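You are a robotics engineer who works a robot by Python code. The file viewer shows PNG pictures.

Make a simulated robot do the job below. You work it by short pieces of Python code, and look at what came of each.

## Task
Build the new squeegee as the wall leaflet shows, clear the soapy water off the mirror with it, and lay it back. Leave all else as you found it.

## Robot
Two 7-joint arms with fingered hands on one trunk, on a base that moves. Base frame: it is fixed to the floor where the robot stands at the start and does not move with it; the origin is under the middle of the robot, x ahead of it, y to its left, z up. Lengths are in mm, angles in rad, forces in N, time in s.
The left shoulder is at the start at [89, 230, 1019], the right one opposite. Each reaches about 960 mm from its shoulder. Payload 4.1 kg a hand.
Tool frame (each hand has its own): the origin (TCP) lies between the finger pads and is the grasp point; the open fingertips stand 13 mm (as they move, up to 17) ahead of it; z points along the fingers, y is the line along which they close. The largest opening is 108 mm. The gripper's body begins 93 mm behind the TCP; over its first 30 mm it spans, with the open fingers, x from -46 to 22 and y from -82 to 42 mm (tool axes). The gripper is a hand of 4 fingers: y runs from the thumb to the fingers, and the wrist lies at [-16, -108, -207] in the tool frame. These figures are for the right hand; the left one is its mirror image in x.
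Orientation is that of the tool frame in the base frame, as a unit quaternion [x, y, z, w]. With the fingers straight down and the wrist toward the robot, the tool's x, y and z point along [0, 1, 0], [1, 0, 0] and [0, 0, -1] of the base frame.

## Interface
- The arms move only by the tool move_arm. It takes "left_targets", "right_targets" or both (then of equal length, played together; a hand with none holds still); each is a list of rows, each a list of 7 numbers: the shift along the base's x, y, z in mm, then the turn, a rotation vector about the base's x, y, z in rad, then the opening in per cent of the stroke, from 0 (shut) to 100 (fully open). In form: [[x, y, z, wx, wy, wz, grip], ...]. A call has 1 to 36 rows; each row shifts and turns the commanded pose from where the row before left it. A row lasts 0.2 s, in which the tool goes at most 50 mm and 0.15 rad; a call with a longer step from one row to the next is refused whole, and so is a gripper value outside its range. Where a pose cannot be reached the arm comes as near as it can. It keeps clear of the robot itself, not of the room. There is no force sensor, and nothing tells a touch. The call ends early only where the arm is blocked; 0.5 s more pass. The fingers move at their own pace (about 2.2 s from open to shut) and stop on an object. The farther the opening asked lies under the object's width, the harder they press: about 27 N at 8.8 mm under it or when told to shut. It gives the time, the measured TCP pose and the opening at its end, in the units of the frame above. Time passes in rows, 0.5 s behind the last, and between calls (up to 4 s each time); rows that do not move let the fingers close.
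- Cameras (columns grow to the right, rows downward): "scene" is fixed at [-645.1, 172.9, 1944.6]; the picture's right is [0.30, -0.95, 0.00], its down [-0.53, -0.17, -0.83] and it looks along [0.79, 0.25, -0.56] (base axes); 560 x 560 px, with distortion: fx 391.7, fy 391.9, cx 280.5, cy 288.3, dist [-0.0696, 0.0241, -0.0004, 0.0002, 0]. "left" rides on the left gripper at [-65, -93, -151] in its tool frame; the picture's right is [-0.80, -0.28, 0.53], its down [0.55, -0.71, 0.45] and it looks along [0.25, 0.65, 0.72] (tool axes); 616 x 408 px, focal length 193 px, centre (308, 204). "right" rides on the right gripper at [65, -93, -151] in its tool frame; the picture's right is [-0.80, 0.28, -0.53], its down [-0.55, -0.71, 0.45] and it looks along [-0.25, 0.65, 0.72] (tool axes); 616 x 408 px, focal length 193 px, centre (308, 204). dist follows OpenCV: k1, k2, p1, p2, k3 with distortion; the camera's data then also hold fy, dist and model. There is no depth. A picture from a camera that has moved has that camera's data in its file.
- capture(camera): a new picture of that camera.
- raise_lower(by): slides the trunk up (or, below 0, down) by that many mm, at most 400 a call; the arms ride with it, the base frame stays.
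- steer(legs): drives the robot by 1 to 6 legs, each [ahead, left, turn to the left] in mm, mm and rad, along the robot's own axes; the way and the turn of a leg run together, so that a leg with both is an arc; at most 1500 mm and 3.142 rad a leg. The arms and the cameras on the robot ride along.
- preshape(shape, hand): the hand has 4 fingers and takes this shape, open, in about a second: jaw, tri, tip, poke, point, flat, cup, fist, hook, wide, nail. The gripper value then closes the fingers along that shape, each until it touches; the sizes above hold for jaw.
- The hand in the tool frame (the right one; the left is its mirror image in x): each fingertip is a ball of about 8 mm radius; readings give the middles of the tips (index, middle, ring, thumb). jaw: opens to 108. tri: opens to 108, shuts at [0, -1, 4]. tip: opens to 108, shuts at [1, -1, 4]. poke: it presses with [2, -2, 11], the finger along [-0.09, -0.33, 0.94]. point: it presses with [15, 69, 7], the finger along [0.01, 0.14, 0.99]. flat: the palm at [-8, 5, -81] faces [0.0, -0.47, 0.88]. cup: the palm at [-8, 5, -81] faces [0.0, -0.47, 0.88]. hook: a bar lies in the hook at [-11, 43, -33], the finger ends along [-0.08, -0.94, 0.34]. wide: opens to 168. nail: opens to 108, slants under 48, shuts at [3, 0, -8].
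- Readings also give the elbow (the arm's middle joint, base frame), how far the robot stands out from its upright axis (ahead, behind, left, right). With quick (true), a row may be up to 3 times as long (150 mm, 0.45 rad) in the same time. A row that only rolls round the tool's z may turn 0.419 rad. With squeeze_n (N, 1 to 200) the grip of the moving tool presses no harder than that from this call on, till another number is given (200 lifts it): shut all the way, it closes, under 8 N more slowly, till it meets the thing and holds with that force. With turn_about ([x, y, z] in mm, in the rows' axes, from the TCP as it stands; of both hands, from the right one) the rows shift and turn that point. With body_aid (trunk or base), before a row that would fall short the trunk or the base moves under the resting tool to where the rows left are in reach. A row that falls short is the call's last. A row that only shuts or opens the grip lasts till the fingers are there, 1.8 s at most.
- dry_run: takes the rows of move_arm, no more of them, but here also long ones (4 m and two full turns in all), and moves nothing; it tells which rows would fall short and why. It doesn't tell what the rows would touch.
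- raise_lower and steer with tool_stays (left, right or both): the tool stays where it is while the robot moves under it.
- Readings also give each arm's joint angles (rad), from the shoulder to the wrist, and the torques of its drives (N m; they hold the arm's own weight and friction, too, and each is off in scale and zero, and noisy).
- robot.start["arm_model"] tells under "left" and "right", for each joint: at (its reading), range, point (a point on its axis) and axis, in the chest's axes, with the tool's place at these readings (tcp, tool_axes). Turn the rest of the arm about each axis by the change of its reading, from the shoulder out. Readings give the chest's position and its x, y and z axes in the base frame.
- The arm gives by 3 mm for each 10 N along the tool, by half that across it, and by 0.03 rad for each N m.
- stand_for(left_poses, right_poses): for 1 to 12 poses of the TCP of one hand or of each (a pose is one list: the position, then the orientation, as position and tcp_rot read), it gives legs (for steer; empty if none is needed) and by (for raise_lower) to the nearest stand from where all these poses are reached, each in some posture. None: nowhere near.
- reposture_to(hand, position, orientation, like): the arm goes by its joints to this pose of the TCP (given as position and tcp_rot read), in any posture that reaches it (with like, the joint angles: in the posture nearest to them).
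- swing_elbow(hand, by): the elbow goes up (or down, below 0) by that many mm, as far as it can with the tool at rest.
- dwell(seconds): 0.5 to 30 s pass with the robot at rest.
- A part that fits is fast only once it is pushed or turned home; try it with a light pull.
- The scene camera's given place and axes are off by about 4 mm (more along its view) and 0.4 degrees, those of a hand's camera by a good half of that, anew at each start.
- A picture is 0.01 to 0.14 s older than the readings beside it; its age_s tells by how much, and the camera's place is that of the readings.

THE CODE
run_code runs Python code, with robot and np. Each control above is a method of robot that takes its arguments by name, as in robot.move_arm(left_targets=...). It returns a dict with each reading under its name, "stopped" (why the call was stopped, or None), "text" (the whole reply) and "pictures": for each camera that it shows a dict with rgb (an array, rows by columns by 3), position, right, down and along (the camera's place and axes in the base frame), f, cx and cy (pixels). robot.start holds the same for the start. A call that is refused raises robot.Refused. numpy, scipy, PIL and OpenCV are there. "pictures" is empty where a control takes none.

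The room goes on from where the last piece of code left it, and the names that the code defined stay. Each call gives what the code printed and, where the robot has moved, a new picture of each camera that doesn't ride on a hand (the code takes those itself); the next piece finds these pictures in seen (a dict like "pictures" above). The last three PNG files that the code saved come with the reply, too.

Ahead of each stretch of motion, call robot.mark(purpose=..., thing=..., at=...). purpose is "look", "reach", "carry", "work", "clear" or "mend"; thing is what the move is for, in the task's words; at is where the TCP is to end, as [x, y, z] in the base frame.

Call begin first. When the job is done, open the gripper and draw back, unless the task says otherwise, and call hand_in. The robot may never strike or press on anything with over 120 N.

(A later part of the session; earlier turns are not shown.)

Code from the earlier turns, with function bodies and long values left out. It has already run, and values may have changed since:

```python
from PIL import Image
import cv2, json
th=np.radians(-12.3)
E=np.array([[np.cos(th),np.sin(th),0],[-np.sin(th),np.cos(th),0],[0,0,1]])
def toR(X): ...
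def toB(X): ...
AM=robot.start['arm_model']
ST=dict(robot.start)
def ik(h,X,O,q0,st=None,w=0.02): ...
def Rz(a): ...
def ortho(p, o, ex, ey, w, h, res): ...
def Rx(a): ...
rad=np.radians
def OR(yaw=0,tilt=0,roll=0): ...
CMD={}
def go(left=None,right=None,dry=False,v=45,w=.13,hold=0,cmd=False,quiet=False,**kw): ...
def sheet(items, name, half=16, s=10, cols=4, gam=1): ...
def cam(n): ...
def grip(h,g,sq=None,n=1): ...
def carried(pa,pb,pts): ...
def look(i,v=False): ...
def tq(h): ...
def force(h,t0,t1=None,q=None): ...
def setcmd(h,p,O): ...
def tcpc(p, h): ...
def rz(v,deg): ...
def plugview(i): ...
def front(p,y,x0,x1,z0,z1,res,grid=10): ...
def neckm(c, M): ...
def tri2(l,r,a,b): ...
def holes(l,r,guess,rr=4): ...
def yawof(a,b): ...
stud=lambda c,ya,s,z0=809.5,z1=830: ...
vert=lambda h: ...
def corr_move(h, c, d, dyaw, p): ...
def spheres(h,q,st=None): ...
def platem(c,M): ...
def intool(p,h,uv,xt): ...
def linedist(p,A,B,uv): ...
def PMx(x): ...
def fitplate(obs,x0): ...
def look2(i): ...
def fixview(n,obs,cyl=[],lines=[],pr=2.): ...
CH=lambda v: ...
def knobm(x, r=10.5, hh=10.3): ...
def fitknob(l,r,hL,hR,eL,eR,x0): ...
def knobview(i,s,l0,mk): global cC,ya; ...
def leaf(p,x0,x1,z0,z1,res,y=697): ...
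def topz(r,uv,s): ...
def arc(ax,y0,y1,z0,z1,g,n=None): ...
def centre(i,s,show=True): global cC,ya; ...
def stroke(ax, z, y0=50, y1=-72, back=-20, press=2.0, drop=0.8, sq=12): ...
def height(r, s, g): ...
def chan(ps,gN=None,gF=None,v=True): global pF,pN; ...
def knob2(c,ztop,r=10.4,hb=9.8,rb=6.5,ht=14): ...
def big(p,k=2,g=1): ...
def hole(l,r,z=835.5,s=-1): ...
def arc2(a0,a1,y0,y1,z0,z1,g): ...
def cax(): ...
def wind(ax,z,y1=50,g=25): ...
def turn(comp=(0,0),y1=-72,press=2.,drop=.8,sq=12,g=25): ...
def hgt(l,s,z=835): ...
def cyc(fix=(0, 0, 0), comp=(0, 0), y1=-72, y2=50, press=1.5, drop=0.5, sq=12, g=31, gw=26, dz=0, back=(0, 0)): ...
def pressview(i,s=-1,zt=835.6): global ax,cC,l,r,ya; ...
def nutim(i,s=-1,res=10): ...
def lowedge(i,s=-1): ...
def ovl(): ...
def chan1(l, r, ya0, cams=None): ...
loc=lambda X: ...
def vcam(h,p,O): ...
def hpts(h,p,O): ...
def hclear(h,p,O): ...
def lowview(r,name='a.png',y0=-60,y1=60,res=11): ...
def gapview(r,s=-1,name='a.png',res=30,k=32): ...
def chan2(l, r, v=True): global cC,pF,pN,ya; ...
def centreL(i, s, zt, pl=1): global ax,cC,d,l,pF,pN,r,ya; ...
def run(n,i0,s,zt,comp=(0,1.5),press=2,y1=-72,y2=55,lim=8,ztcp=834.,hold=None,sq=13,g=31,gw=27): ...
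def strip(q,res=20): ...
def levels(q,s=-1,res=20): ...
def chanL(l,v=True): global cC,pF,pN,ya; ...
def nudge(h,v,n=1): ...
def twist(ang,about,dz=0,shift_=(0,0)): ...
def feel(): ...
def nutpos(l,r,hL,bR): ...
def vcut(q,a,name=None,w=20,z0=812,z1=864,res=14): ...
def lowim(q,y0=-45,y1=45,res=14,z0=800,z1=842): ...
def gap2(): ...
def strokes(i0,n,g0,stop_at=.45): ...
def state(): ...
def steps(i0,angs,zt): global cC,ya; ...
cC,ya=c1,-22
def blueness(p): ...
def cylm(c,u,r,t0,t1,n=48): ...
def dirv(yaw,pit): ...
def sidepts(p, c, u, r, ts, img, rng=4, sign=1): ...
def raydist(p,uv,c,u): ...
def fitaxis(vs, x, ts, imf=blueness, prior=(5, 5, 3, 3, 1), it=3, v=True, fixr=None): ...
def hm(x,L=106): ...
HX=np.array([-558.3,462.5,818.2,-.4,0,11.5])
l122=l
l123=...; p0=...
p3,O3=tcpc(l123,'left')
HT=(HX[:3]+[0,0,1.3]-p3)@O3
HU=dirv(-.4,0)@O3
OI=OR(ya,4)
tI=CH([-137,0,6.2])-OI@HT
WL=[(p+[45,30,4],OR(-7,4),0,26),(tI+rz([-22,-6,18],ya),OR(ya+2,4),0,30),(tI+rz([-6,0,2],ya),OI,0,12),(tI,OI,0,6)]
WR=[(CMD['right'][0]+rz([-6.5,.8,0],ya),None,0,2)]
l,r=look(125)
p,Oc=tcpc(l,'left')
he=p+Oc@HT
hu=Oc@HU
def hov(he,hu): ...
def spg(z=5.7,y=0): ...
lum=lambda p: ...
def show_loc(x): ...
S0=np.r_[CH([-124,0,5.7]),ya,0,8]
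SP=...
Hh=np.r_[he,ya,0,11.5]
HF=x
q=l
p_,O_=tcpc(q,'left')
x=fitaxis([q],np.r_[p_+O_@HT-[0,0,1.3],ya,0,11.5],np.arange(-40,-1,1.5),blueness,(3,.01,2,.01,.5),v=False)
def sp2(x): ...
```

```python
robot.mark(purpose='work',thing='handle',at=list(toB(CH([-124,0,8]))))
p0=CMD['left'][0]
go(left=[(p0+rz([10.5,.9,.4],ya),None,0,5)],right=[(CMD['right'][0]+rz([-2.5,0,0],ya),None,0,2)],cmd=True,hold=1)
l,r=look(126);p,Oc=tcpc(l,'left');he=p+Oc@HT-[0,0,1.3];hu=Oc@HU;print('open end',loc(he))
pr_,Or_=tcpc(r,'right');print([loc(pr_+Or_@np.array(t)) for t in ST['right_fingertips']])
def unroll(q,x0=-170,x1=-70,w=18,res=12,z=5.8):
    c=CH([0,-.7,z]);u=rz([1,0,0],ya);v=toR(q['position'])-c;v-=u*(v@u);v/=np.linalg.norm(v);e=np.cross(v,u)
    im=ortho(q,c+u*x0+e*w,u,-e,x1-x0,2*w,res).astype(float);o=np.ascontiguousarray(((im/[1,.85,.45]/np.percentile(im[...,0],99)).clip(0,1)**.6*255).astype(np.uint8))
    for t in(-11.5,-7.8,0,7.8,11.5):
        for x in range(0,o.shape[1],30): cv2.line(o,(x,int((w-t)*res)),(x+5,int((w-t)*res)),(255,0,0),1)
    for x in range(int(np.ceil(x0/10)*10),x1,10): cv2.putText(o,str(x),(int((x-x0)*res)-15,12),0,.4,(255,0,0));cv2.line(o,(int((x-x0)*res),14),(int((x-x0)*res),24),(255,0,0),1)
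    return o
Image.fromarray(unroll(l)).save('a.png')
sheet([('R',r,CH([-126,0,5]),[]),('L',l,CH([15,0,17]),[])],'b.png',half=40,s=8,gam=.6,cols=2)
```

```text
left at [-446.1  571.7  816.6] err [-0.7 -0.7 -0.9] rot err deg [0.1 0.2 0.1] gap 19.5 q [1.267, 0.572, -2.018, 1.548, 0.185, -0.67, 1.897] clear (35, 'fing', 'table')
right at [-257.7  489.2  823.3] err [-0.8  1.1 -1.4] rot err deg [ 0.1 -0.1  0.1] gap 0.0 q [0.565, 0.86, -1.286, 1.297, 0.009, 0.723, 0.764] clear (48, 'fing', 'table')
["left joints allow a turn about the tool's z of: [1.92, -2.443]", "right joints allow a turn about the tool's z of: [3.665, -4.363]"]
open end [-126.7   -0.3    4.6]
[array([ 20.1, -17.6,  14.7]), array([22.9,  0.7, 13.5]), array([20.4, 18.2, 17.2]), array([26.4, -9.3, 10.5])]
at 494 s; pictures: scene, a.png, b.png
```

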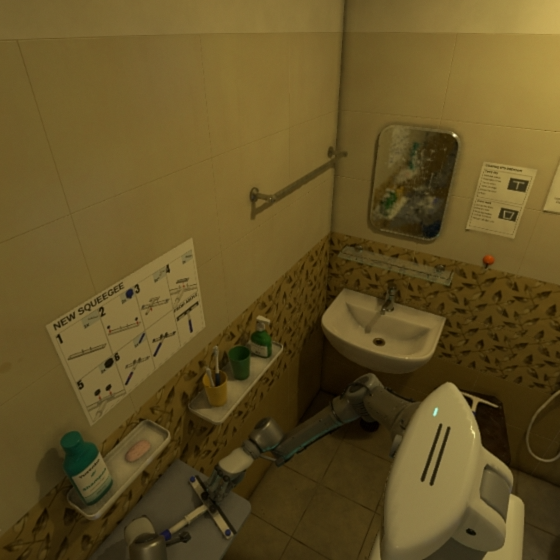

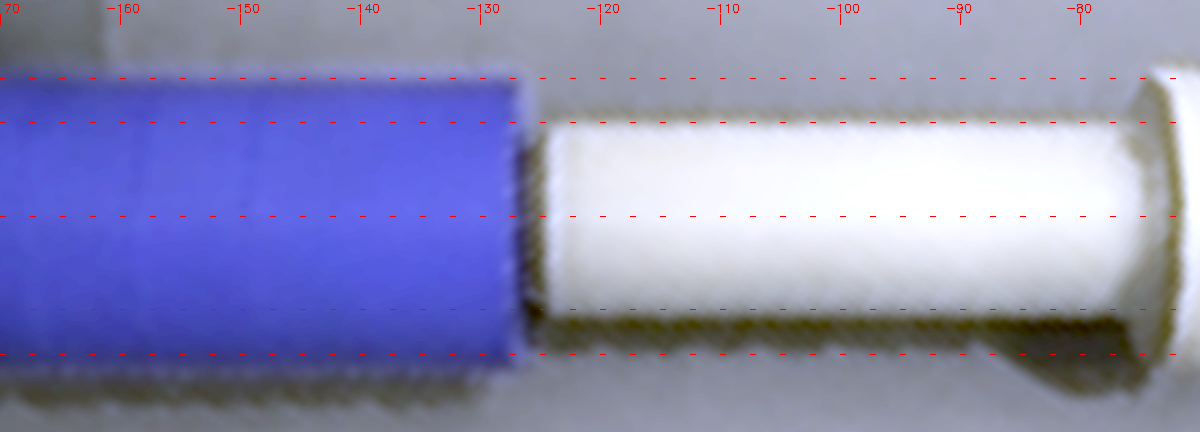

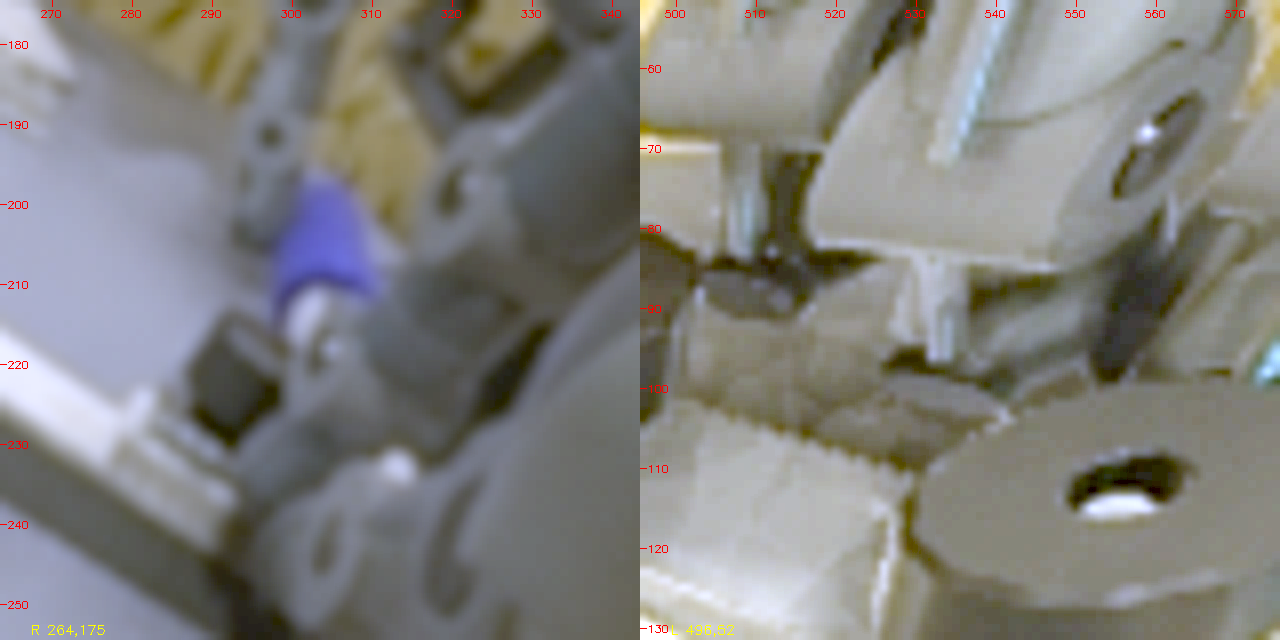

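```python
t0=tq('left');tr0=tq('right');p0=CMD['left'][0]
go(left=[(p0+rz([6,.2,.5],ya),None,0,3),(p0+rz([15,.2,.5],ya),None,0,4.5)],cmd=True,hold=1)
l,r=look(127);p,Oc=tcpc(l,'left');print('open end',loc(p+Oc@HT),'F',rz(force('left',t0),-ya),rz(force('right',tr0),-ya),ST['right_fingertips'])
Image.fromarray(unroll(l,-160,-60)).save('a.png')
sheet([('R',r,CH([-126,0,5]),[]),('L',l,CH([0,0,17]),ovl())],'b.png',half=60,s=5,gam=.6,cols=2)
```

```text
left at [-432.1  566.8  818. ] err [-0.7 -0.3  0. ] rot err deg [0.1 0.4 0. ] gap 19.7 q [1.269, 0.55, -2.012, 1.555, 0.197, -0.698, 1.894] clear (36, 'fing', 'table')
["left joints allow a turn about the tool's z of: [1.92, -2.443]"]
open end [-111.9    0.1    6.3] F [-0.1 -2.   1.5] [0.3 0.  0.6] [[8.9, 5.7, 4.8], [-9.0, 1.3, 2.7], [-26.7, 4.1, 0.3], [1.4, -2.5, 3.4]]
at 499 s; pictures: scene, a.png, b.png
```

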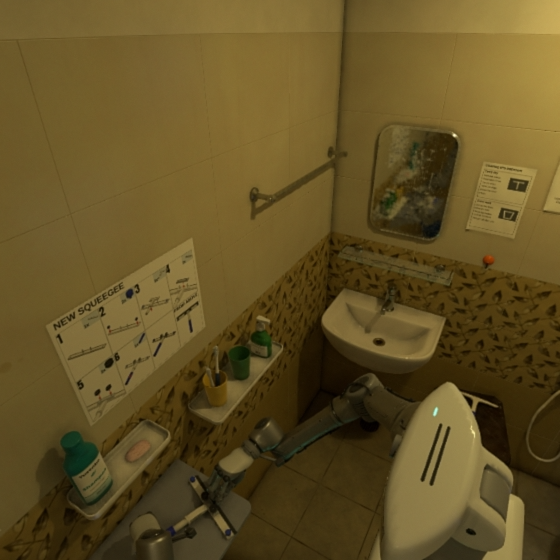

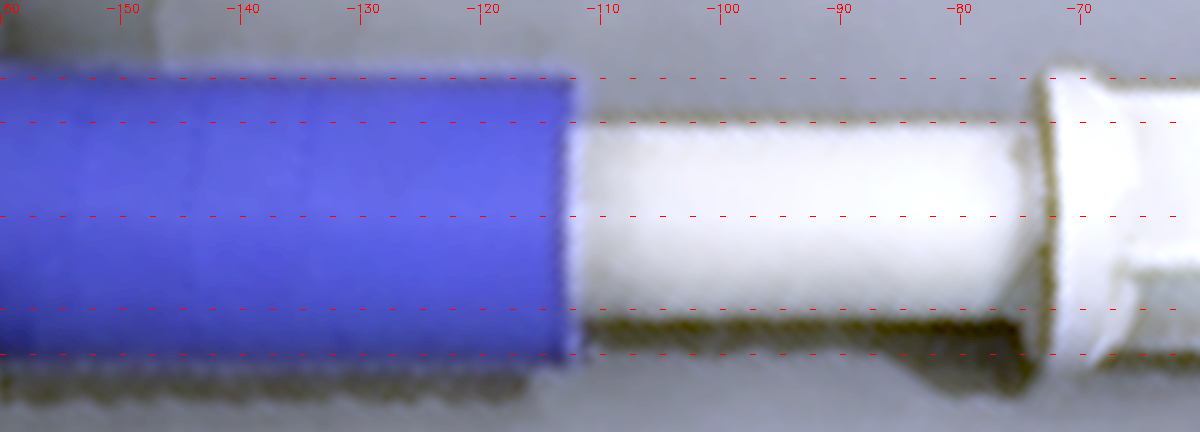

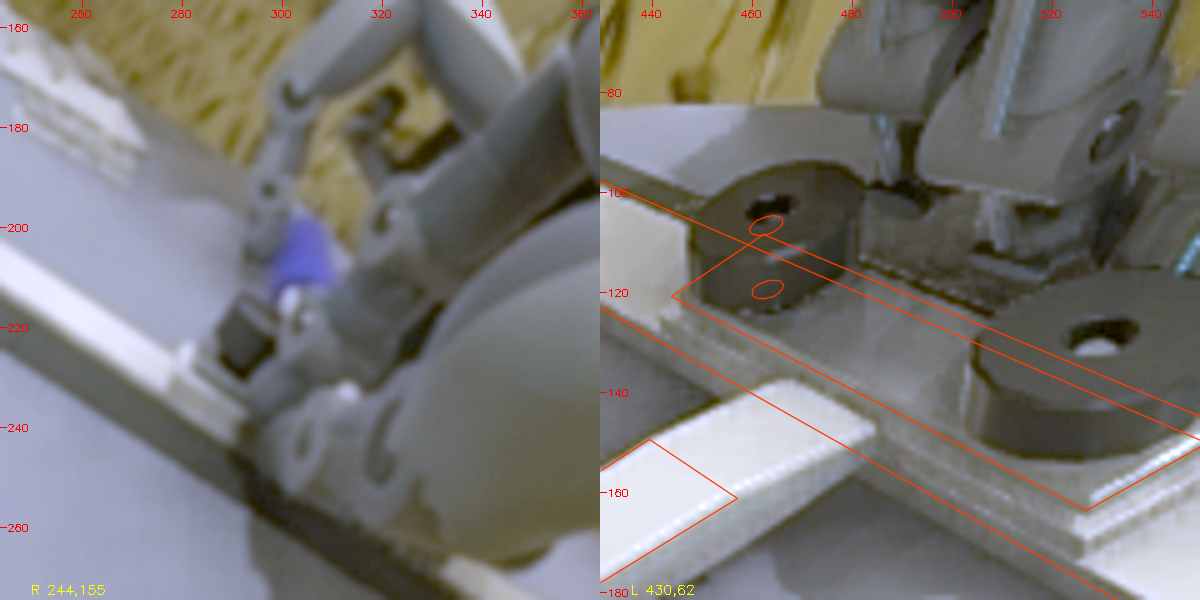

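```python
def hview(i):
    global l,r
    l,r=look(i);p,Oc=tcpc(l,'left');pr_,Or_=tcpc(r,'right')
    print('open end',loc(p+Oc@HT),'F',rz(force('left',t0),-ya),rz(force('right',tr0),-ya),'\nR',loc(pr_),ST['right_fingertips'],'\nL',ST['left_fingertips'])
    Image.fromarray(unroll(l,-125,-25)).save('a.png');Image.fromarray(np.vstack([big(l),big(r)])).save('b.png')
p0=CMD['left'][0]
go(left=[(p0+rz([38,0,0],ya),None,0,7)],right=[(CMD['right'][0],None,0)],cmd=True,hold=1,squeeze_n=24)
hview(128)
```

```text
left at [-396.6  553.8  817.5] err [-0.5  0.7 -0.5] rot err deg [0.1 0.4 0. ] gap 18.2 q [1.283, 0.482, -2.011, 1.564, 0.229, -0.761, 1.908] clear (35, 'fing', 'table')
right at [-257.   487.8  825.2] err [-0.1 -0.2  0.5] rot err deg [ 0.1 -0.1  0.1] gap 0.0 q [0.567, 0.864, -1.285, 1.304, 0.007, 0.717, 0.768] clear (48, 'fing', 'table')
["left joints allow a turn about the tool's z of: [1.92, -2.269]", "right joints allow a turn about the tool's z of: [3.665, -4.363]"]
open end [-73.8   1.    5.9] F [ 0.5  2.  -2.1] [ 0.9 -0.   0.1] 
R [26.6 -9.3 14.4] [[8.9, 5.7, 4.8], [-10.4, 1.4, 2.2], [-26.7, 4.1, 0.3], [1.5, -0.9, 2.3]] 
L [[-9.7, 16.4, 4.4], [8.7, 15.7, 4.6], [26.8, -4.4, -70.6], [-0.4, -18.3, 2.6]]
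at 504 s; pictures: scene, a.png, b.png
```

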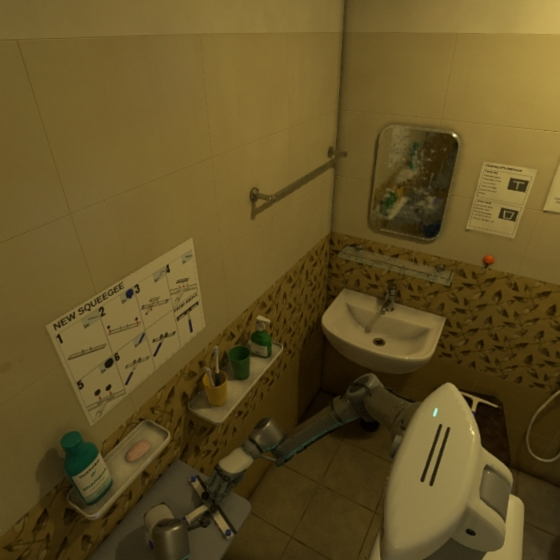

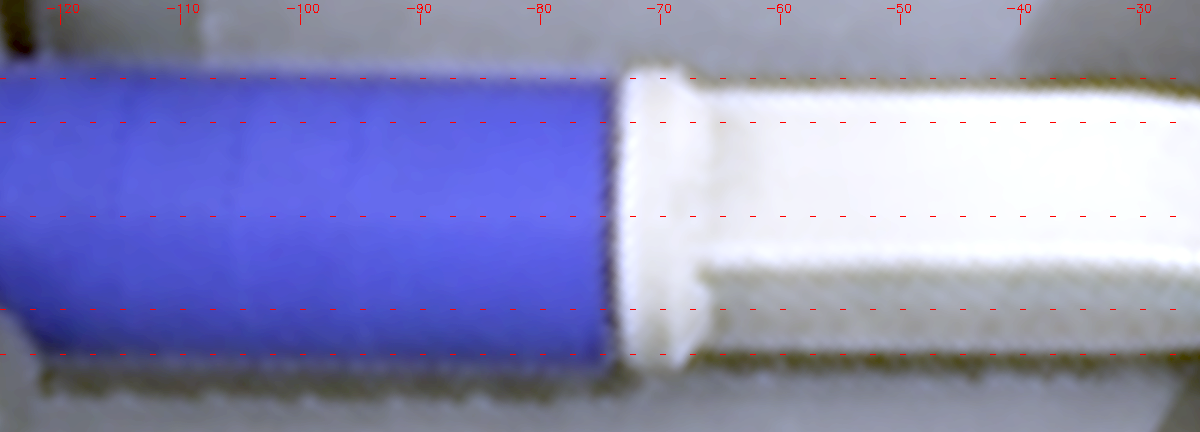

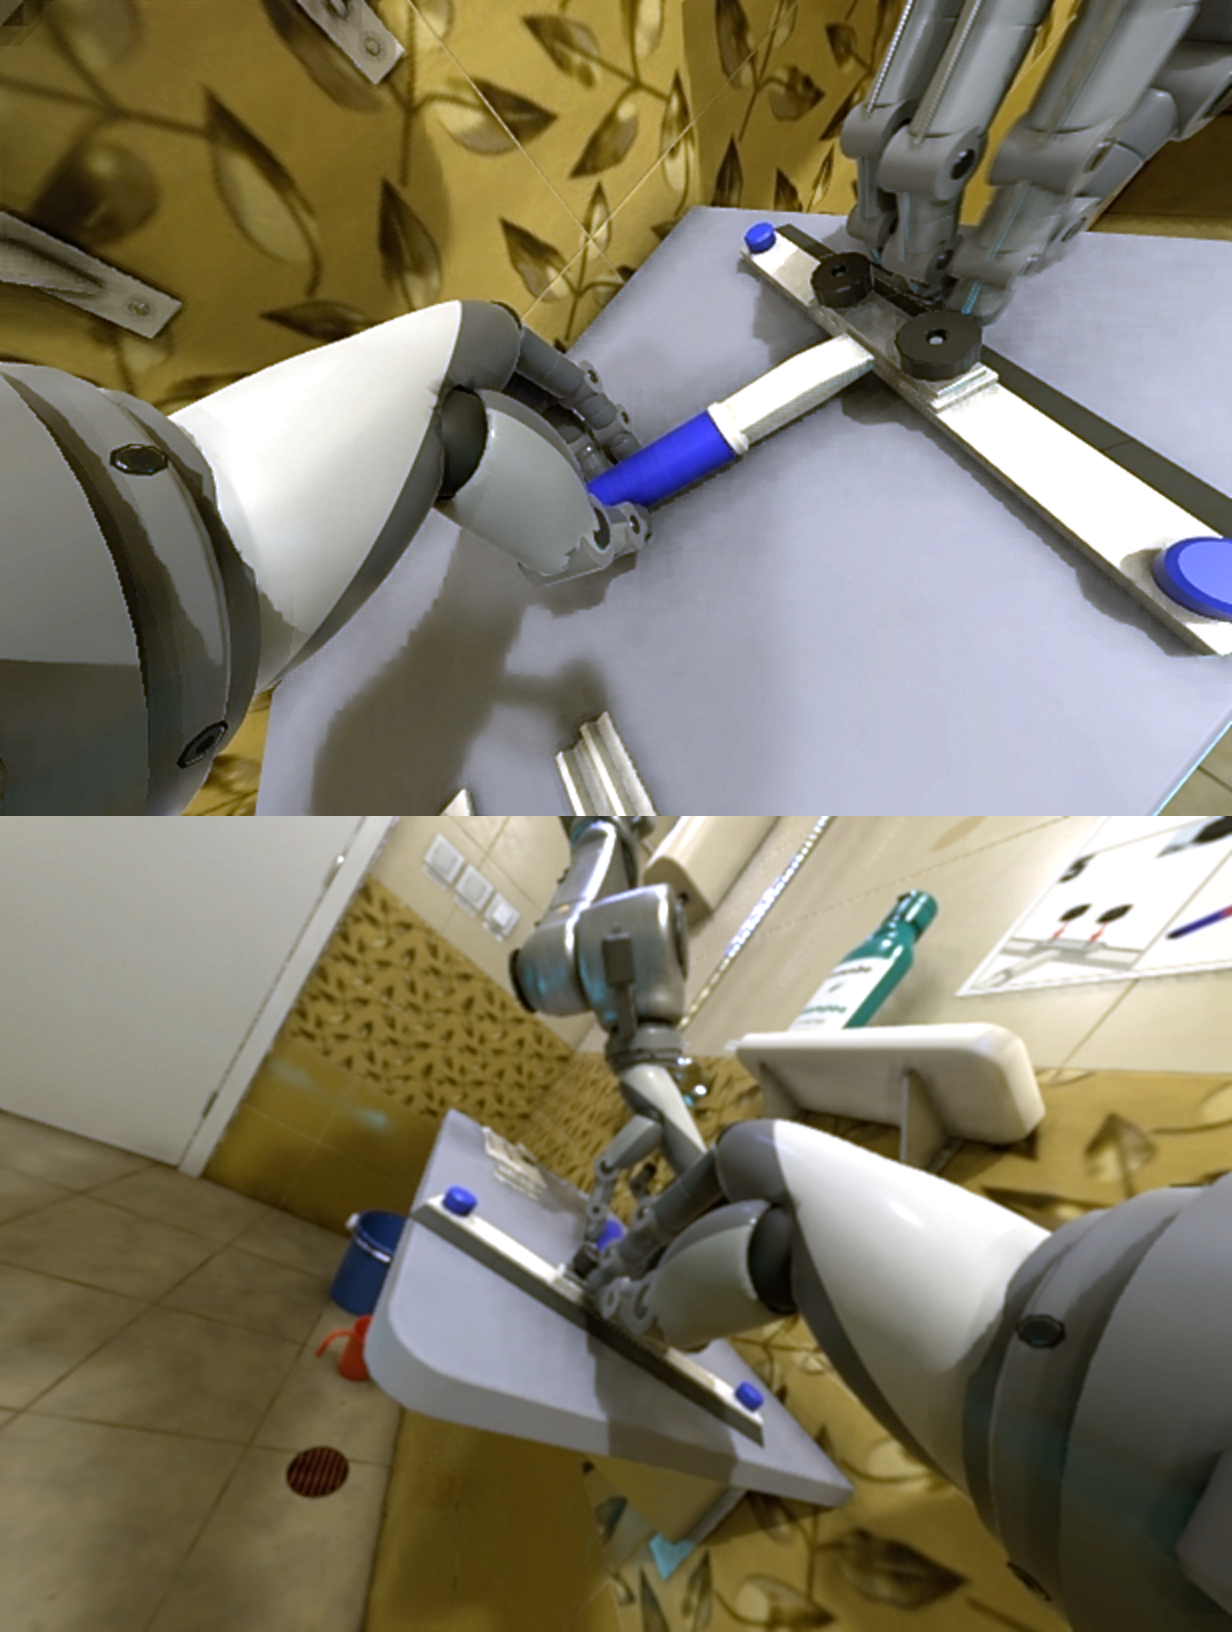

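```python
p0=CMD['left'][0]
go(left=[(p0+rz([12,0,0],ya),None,0,3)],cmd=True,hold=1)
hview(129)
```

```text
left at [-387.5  551.1  818. ] err [-2.6  2.4  0. ] rot err deg [0.1 0.5 0.3] gap 18.7 q [1.283, 0.466, -2.007, 1.564, 0.237, -0.78, 1.904] clear (35, 'fing', 'table')
["left joints allow a turn about the tool's z of: [1.92, -2.269]"]
open end [-65.8   0.9   5.3] F [-9.5  0.1  0.5] [ 5.5  1.5 -1.1] 
R [30.  -8.2 14.2] [[9.3, 6.3, 5.7], [-9.8, -1.4, 1.6], [-27.3, 0.8, -0.7], [2.9, -0.7, 2.0]] 
L [[-9.2, 15.8, 3.5], [10.4, 15.9, 3.9], [26.8, -4.4, -70.6], [1.1, -19.0, 2.0]]
at 508 s; pictures: scene, a.png, b.png
```

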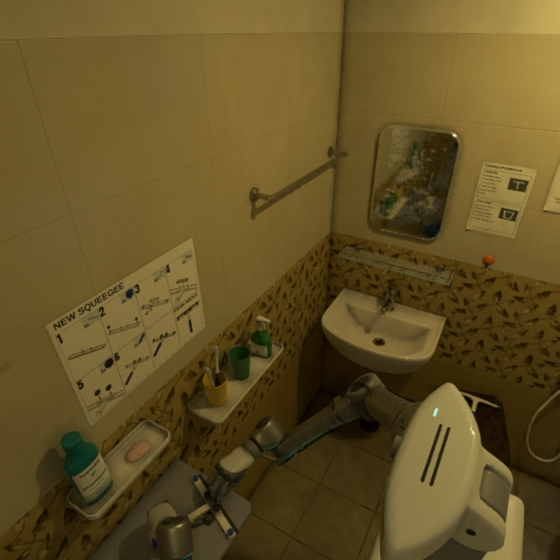

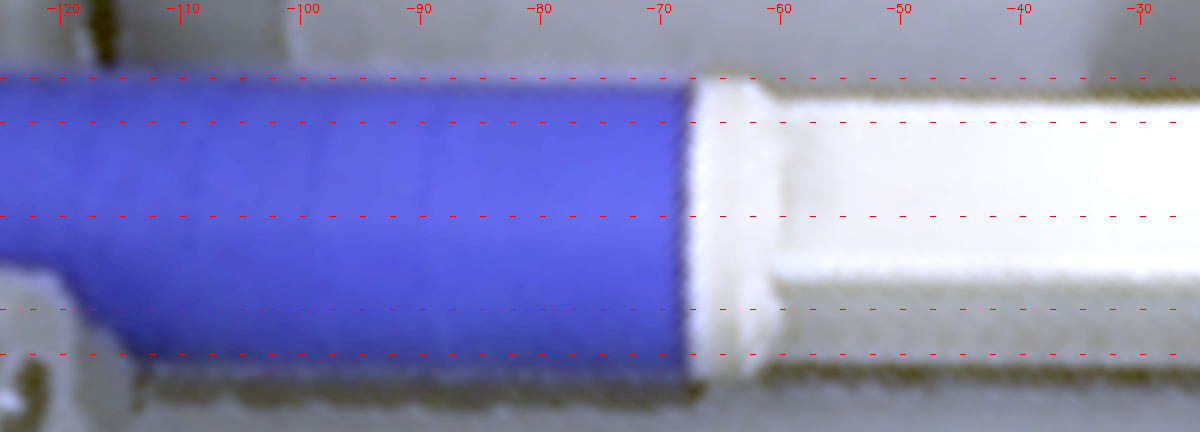

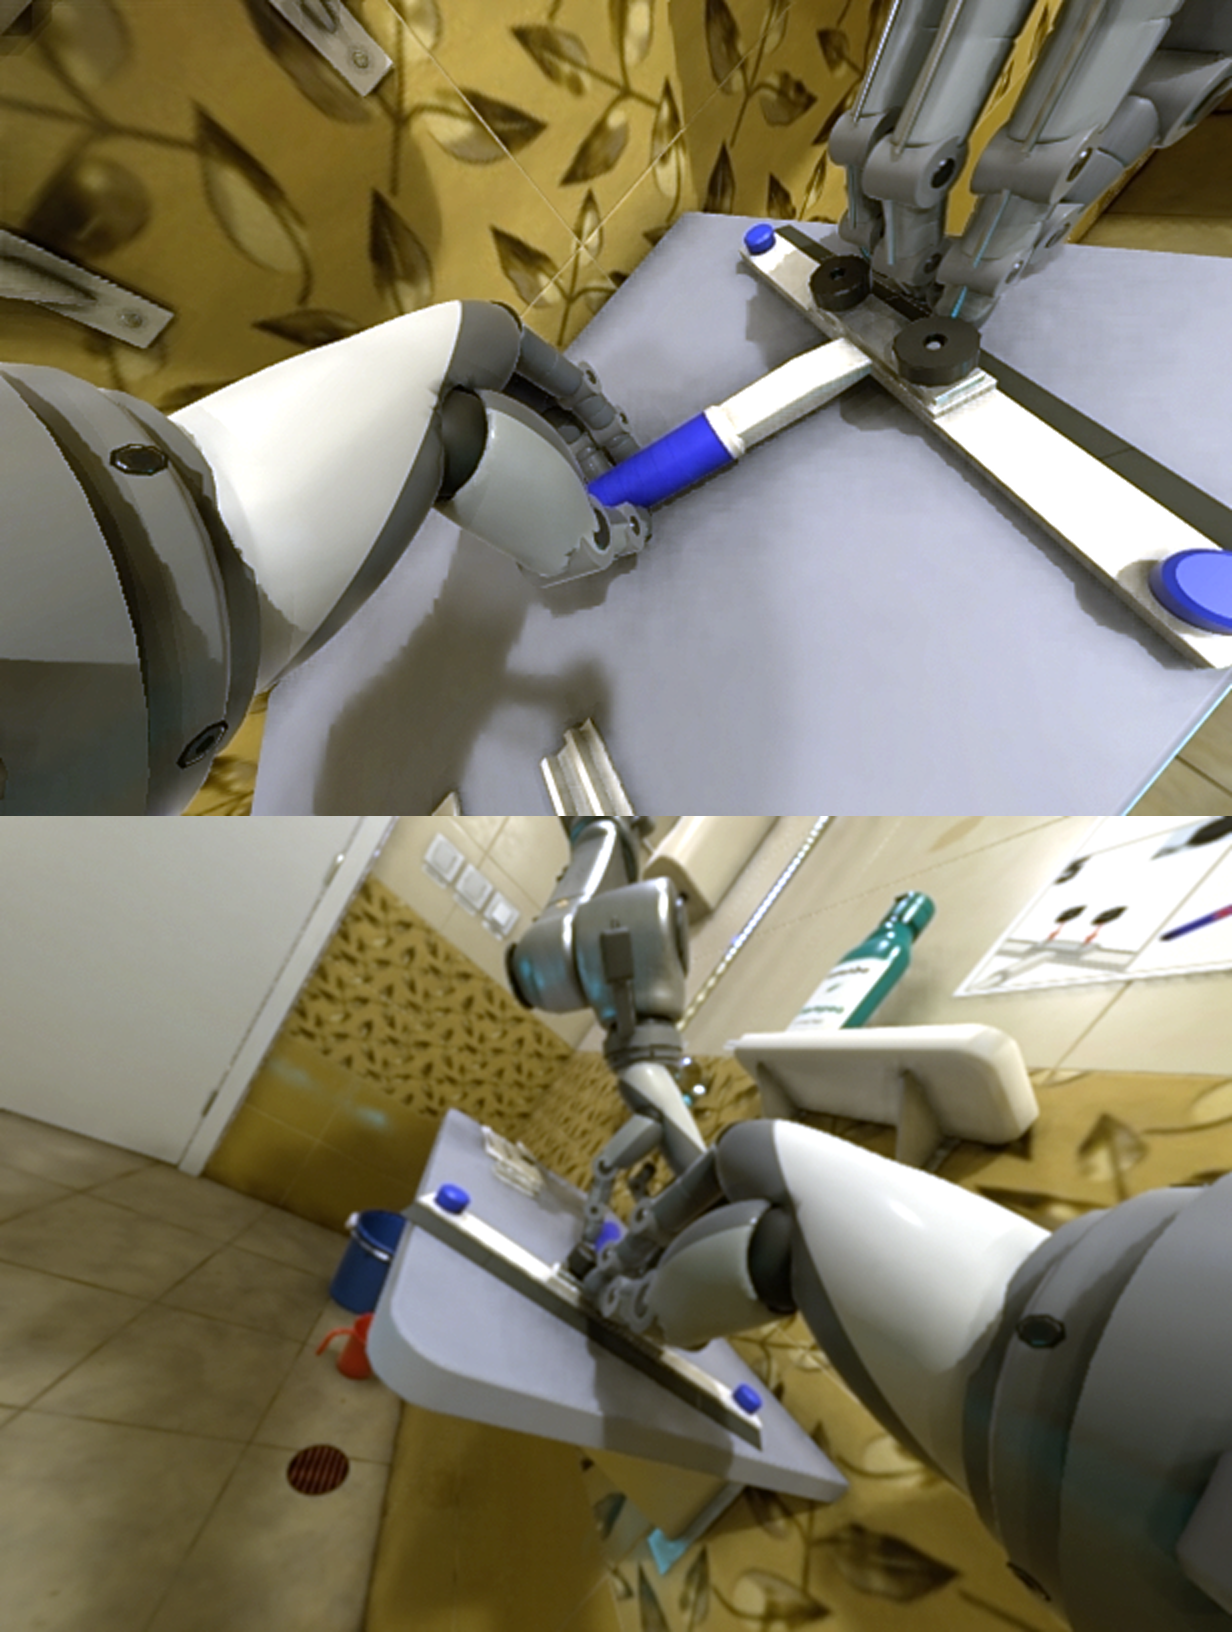

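```python
p0=CMD['left'][0];pr=CMD['right'][0]
go(left=[(p0+rz([5,0,0],ya),None,0,2)],right=[(pr+rz([-5.5,0,0],ya),None,0,2)],cmd=True,hold=1)
hview(130)
def gapprof(q):
    c=CH([0,-.7,5.8]);u=rz([1,0,0],ya);v=toR(q['position'])-c;v-=u*(v@u);v/=np.linalg.norm(v);e=np.cross(v,u)
    im=ortho(q,c+u*-85+e*18,u,-e,35,36,20).astype(float);return im
Image.fromarray(np.hstack([(np.clip(gapprof(cam(f'L{i}'))/[1,.85,.45]/230,0,1)**.6*255).astype(np.uint8)[:,100:560] for i in(128,129,130)])).save('c.png')
```

```text
left at [-387.6  550.9  817.1] err [-7.3  4.  -0.9] rot err deg [0.1 0.5 0.2] gap 18.3 q [1.279, 0.463, -2.004, 1.559, 0.237, -0.782, 1.902] clear (34, 'fing', 'table')
right at [-256.3  490.5  825.7] err [5.7 0.4 1. ] rot err deg [ 0.2 -0.3 -0.2] gap 0.0 q [0.565, 0.866, -1.283, 1.307, 0.005, 0.714, 0.768] clear (49, 'fing', 'table')
["left joints allow a turn about the tool's z of: [1.92, -2.269]", "right joints allow a turn about the tool's z of: [3.665, -4.363]"]
open end [-64.9   1.8   4.5] F [-18.8   4.5  -4.6] [11.8  2.4 -1.5] 
R [27.6 -7.9 14.8] [[10.3, 4.8, 5.0], [-9.8, -1.4, 1.6], [-26.9, -2.0, -2.8], [2.9, -0.7, 2.0]] 
L [[-10.6, 14.7, 4.7], [10.5, 14.8, 3.8], [26.8, -4.4, -70.6], [1.1, -19.0, 2.0]]
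at 512 s; pictures: scene, a.png, b.png, c.png
```

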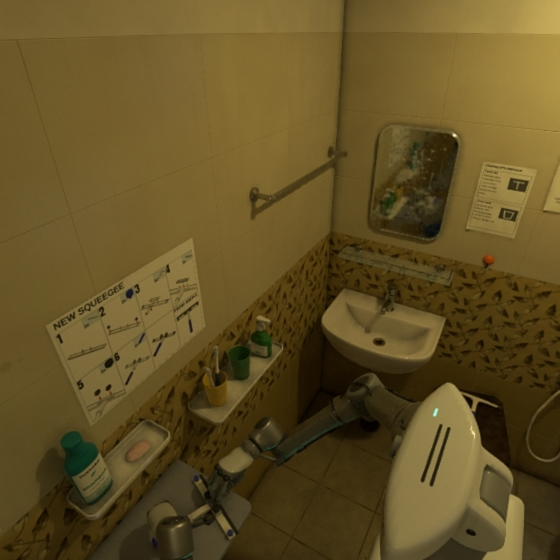

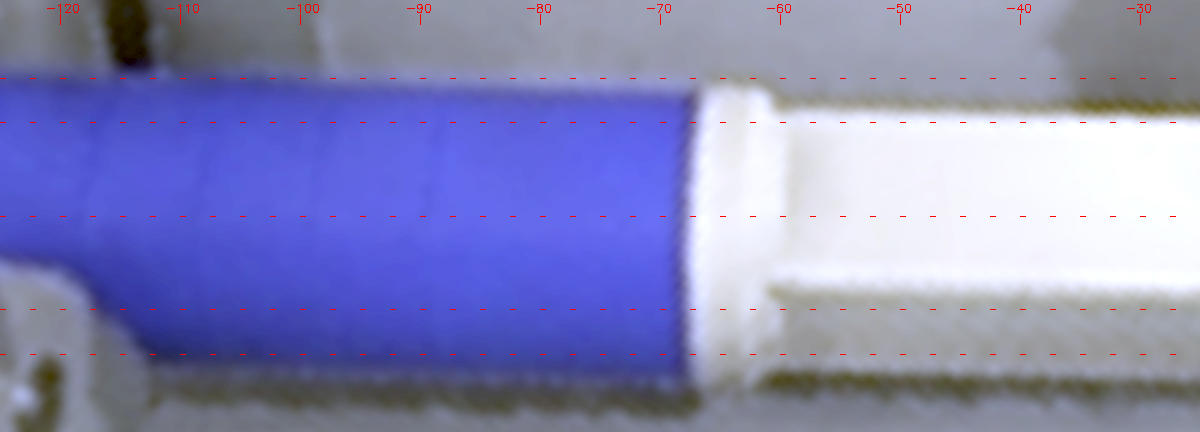

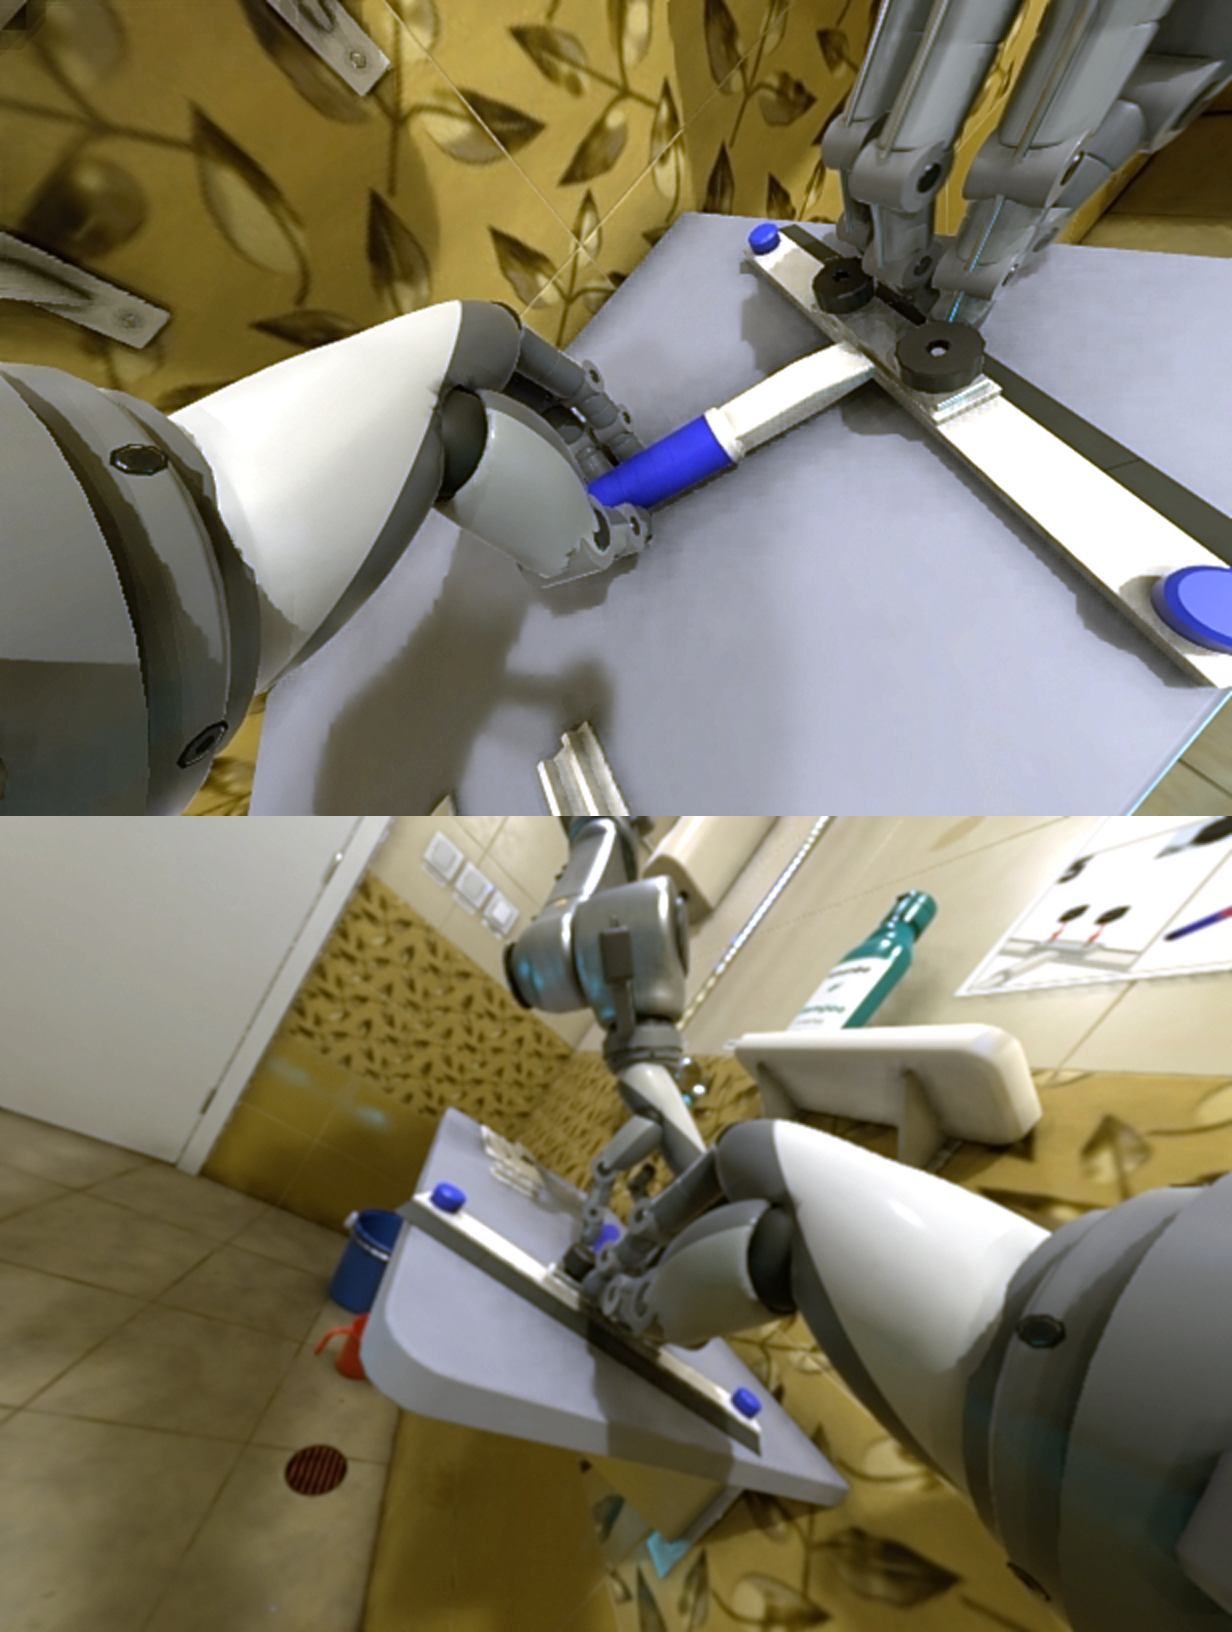

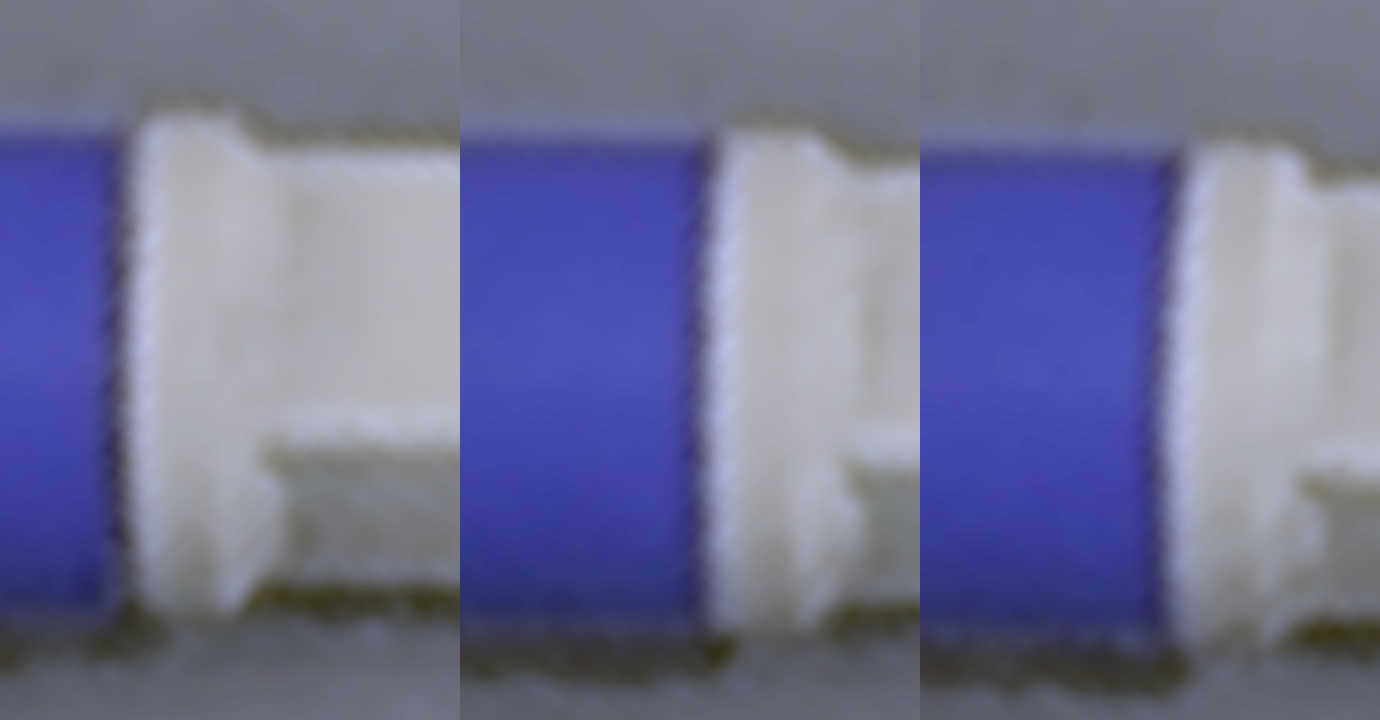

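```python
p0=CMD['left'][0];pr=CMD['right'][0]
robot.mark(purpose='work',thing='handle',at=list(toB(p0+rz([-36,0,0],ya))))
go(left=[(p0+rz([-8,0,0],ya),None,0,4),(p0+rz([-36,3,0],ya),None,0,8)],right=[(pr+rz([8,0,0],ya),None,0,4),(pr+rz([24,0,6],ya),None,0,6)],cmd=True,hold=1)
hview(131)
```

```text
left at [-412.3  563.2  818.1] err [0.3 0.3 0.1] rot err deg [ 0.1 -0.1 -0.1] gap 18.0 q [1.276, 0.513, -2.009, 1.548, 0.215, -0.716, 1.897] clear (34, 'fing', 'table')
right at [-239.3  481.   831.3] err [ 0.4 -0.3  0.6] rot err deg [ 0.1 -0.1 -0. ] gap 0.0 q [0.55, 0.904, -1.276, 1.328, 0.005, 0.735, 0.766] clear (53, 'fing', 'table')
["left joints allow a turn about the tool's z of: [1.92, -2.269]", "right joints allow a turn about the tool's z of: [3.665, -4.363]"]
open end [-92.7   3.7   6.7] F [-1.3 -2.3  1.5] [ 0.5 -0.6  1. ] 
R [ 45.  -10.2  20.2] [[12.0, 7.4, 5.0], [-11.5, -1.7, 2.6], [-27.1, 3.9, -0.1], [2.9, 3.7, 0.9]] 
L [[-10.1, 14.7, 3.5], [8.5, 15.3, 3.3], [26.8, -4.4, -70.6], [1.1, -19.0, 2.0]]
at 515 s; pictures: scene, a.png, b.png
```

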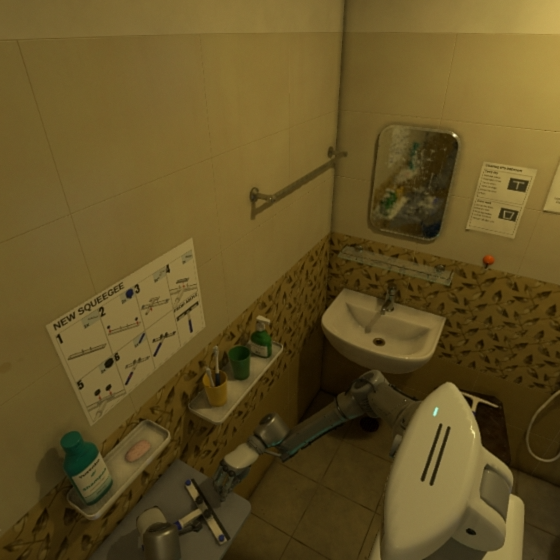

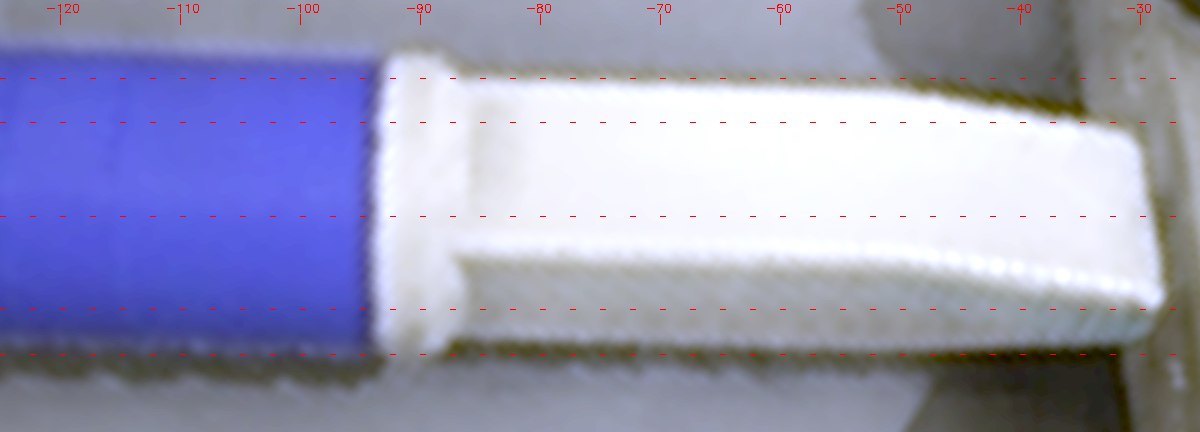

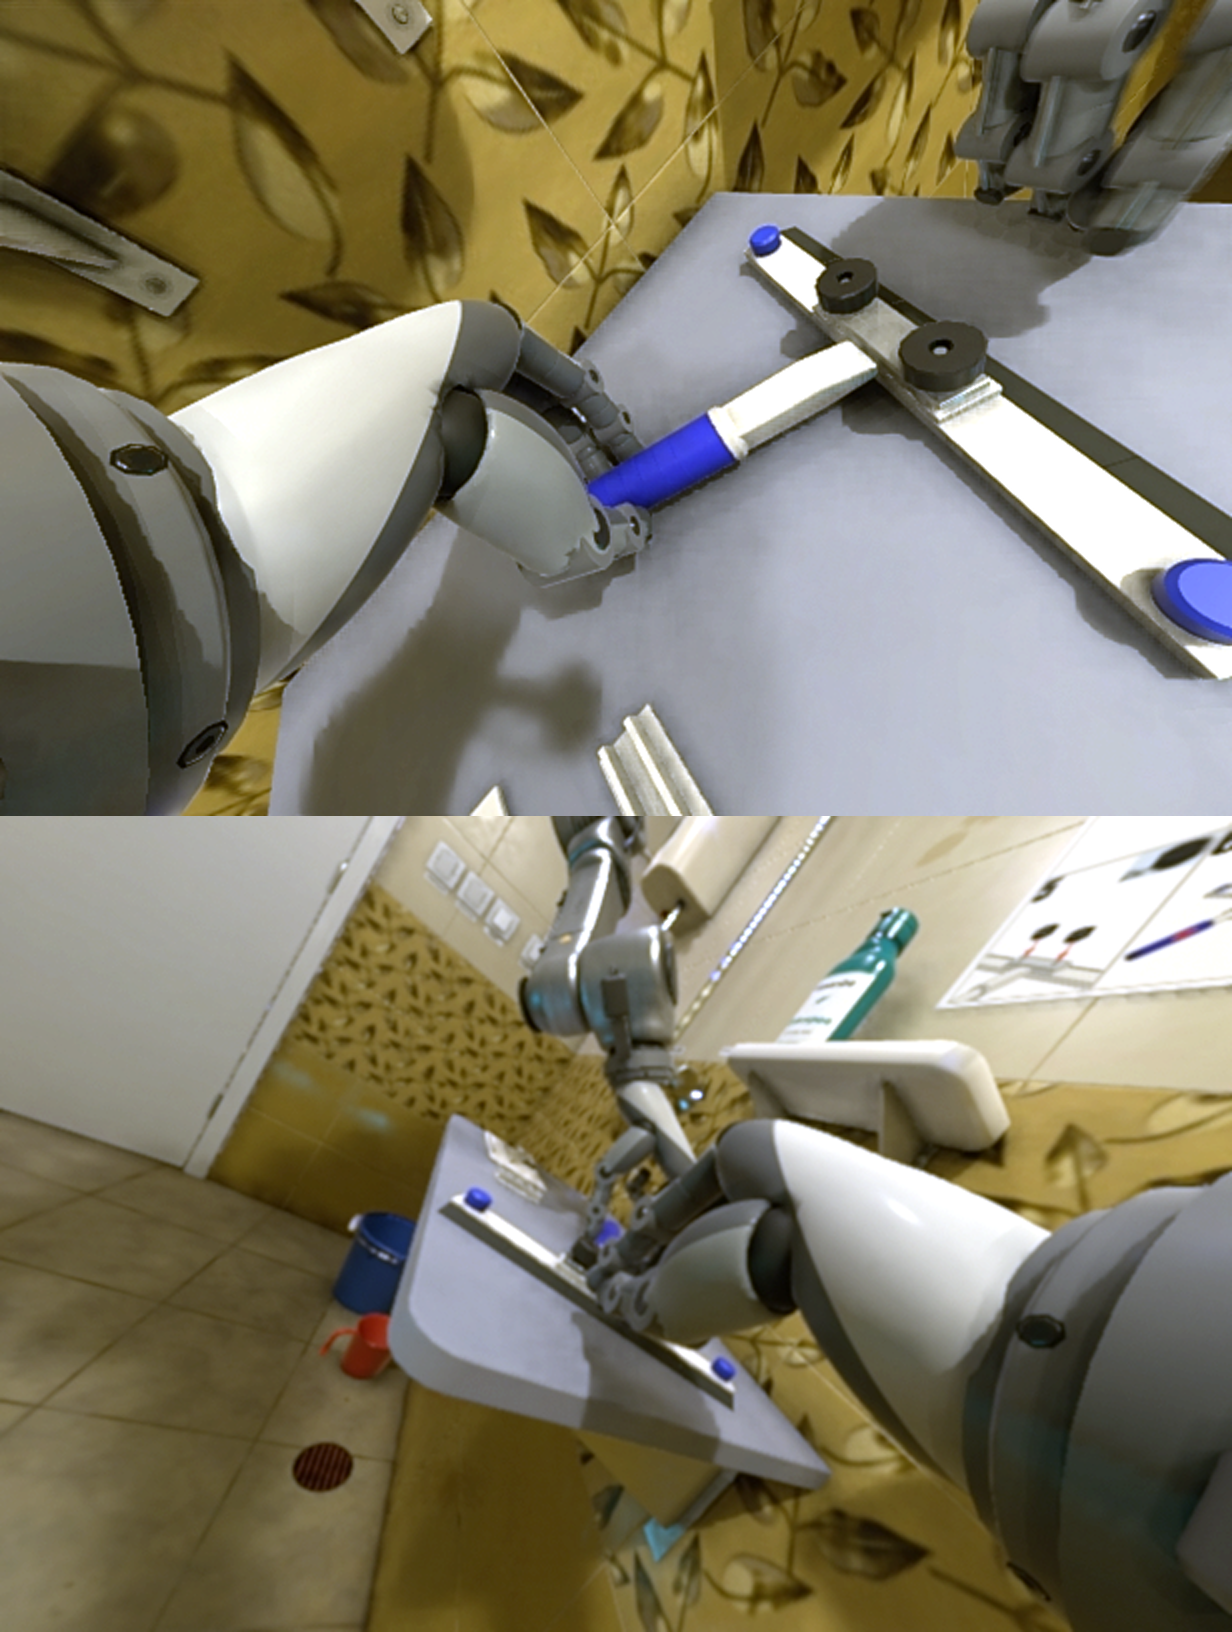

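```python
def SQ(al,yaw=0,spin=0):
    a=rad(al);return Rz(rad(yaw))@Rx(rad(spin))@np.array([[np.sin(a),0,-np.cos(a)],[0,1,0],[np.cos(a),0,np.sin(a)]])
def fake(xy,hd,cz):
    a=rad(hd)+th;return {'chest position':list(toB([*xy,0])[:2])+[cz],'chest axes':Rz(a).T.tolist()}
RG=np.array(AM['right']['range'])
def handat(lip,M,roll=0,g=(-73.5,0,16)): return np.array(lip)+M@np.array(g),M@OR(0,4,roll)
def study(xy,hd,cz,al=55,roll=0,q0=None,v=False):
    st=fake(xy,hd,cz);best=None
    for seed in ([.9,.9,-1.2,1.3,0,.7,.7],[1.6,1.,-1.2,1.,0,1,.5],[1.2,.4,-.6,1.3,.5,1,0]):
        q=np.array(seed,float);m=9;e=0;Q=[]
        for y,z in [(295,1190),(295,1340),(295,1490),(295,1640),(385,1640),(385,1490),(385,1340),(385,1190)]:
            p,O=handat([937,y,z],SQ(al),roll);q,er=ik('right',toB(p),E.T@O,q,st,w=.004);e=max(e,er);m=min(m,(q-RG[:,0]).min(),(RG[:,1]-q).min(),q[3]-.45);Q.append(q)
        sc_=(e<.004,round(m,2),round(np.abs(np.diff(Q,axis=0)).max(),2),round(np.abs(np.array(Q)[:,5]).max(),2))
        if best is None or sc_[:2]>best[0][:2]: best=(sc_,np.array(Q))
    if v: print(best[1].round(2))
    return best[0]
print(OR(0,0,10)[:,2])
import itertools
for hd,xy in((0,(180,330)),(20,(180,280)),(45,(180,200)),(45,(120,200)),(70,(170,60)),(90,(170,-20))):
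    print(hd,xy,[study(xy,hd,cz) for cz in(1305,1425)])
```

```text
[-0.2  0.  -1. ]
0 (180, 330) [(np.True_, np.float64(0.53), np.float64(0.55), np.float64(1.3)), (np.True_, np.float64(0.55), np.float64(0.51), np.float64(1.0))]
20 (180, 280) [(np.True_, np.float64(0.37), np.float64(0.47), np.float64(1.64)), (np.True_, np.float64(0.35), np.float64(0.32), np.float64(1.42))]
45 (180, 200) [(np.True_, np.float64(0.0), np.float64(0.47), np.float64(1.69)), (np.True_, np.float64(0.27), np.float64(0.59), np.float64(1.72))]
45 (120, 200) [(np.True_, np.float64(0.24), np.float64(0.49), np.float64(1.66)), (np.True_, np.float64(0.3), np.float64(0.63), np.float64(1.42))]
70 (170, 60) [(np.True_, np.float64(0.04), np.float64(0.98), np.float64(1.21)), (np.True_, np.float64(0.11), np.float64(1.33), np.float64(0.97))]
90 (170, -20) [(np.True_, np.float64(0.0), np.float64(0.51), np.float64(2.01)), (np.True_, np.float64(0.0), np.float64(1.74), np.float64(1.39))]
at 515 s; pictures: none, as the robot has not moved
```

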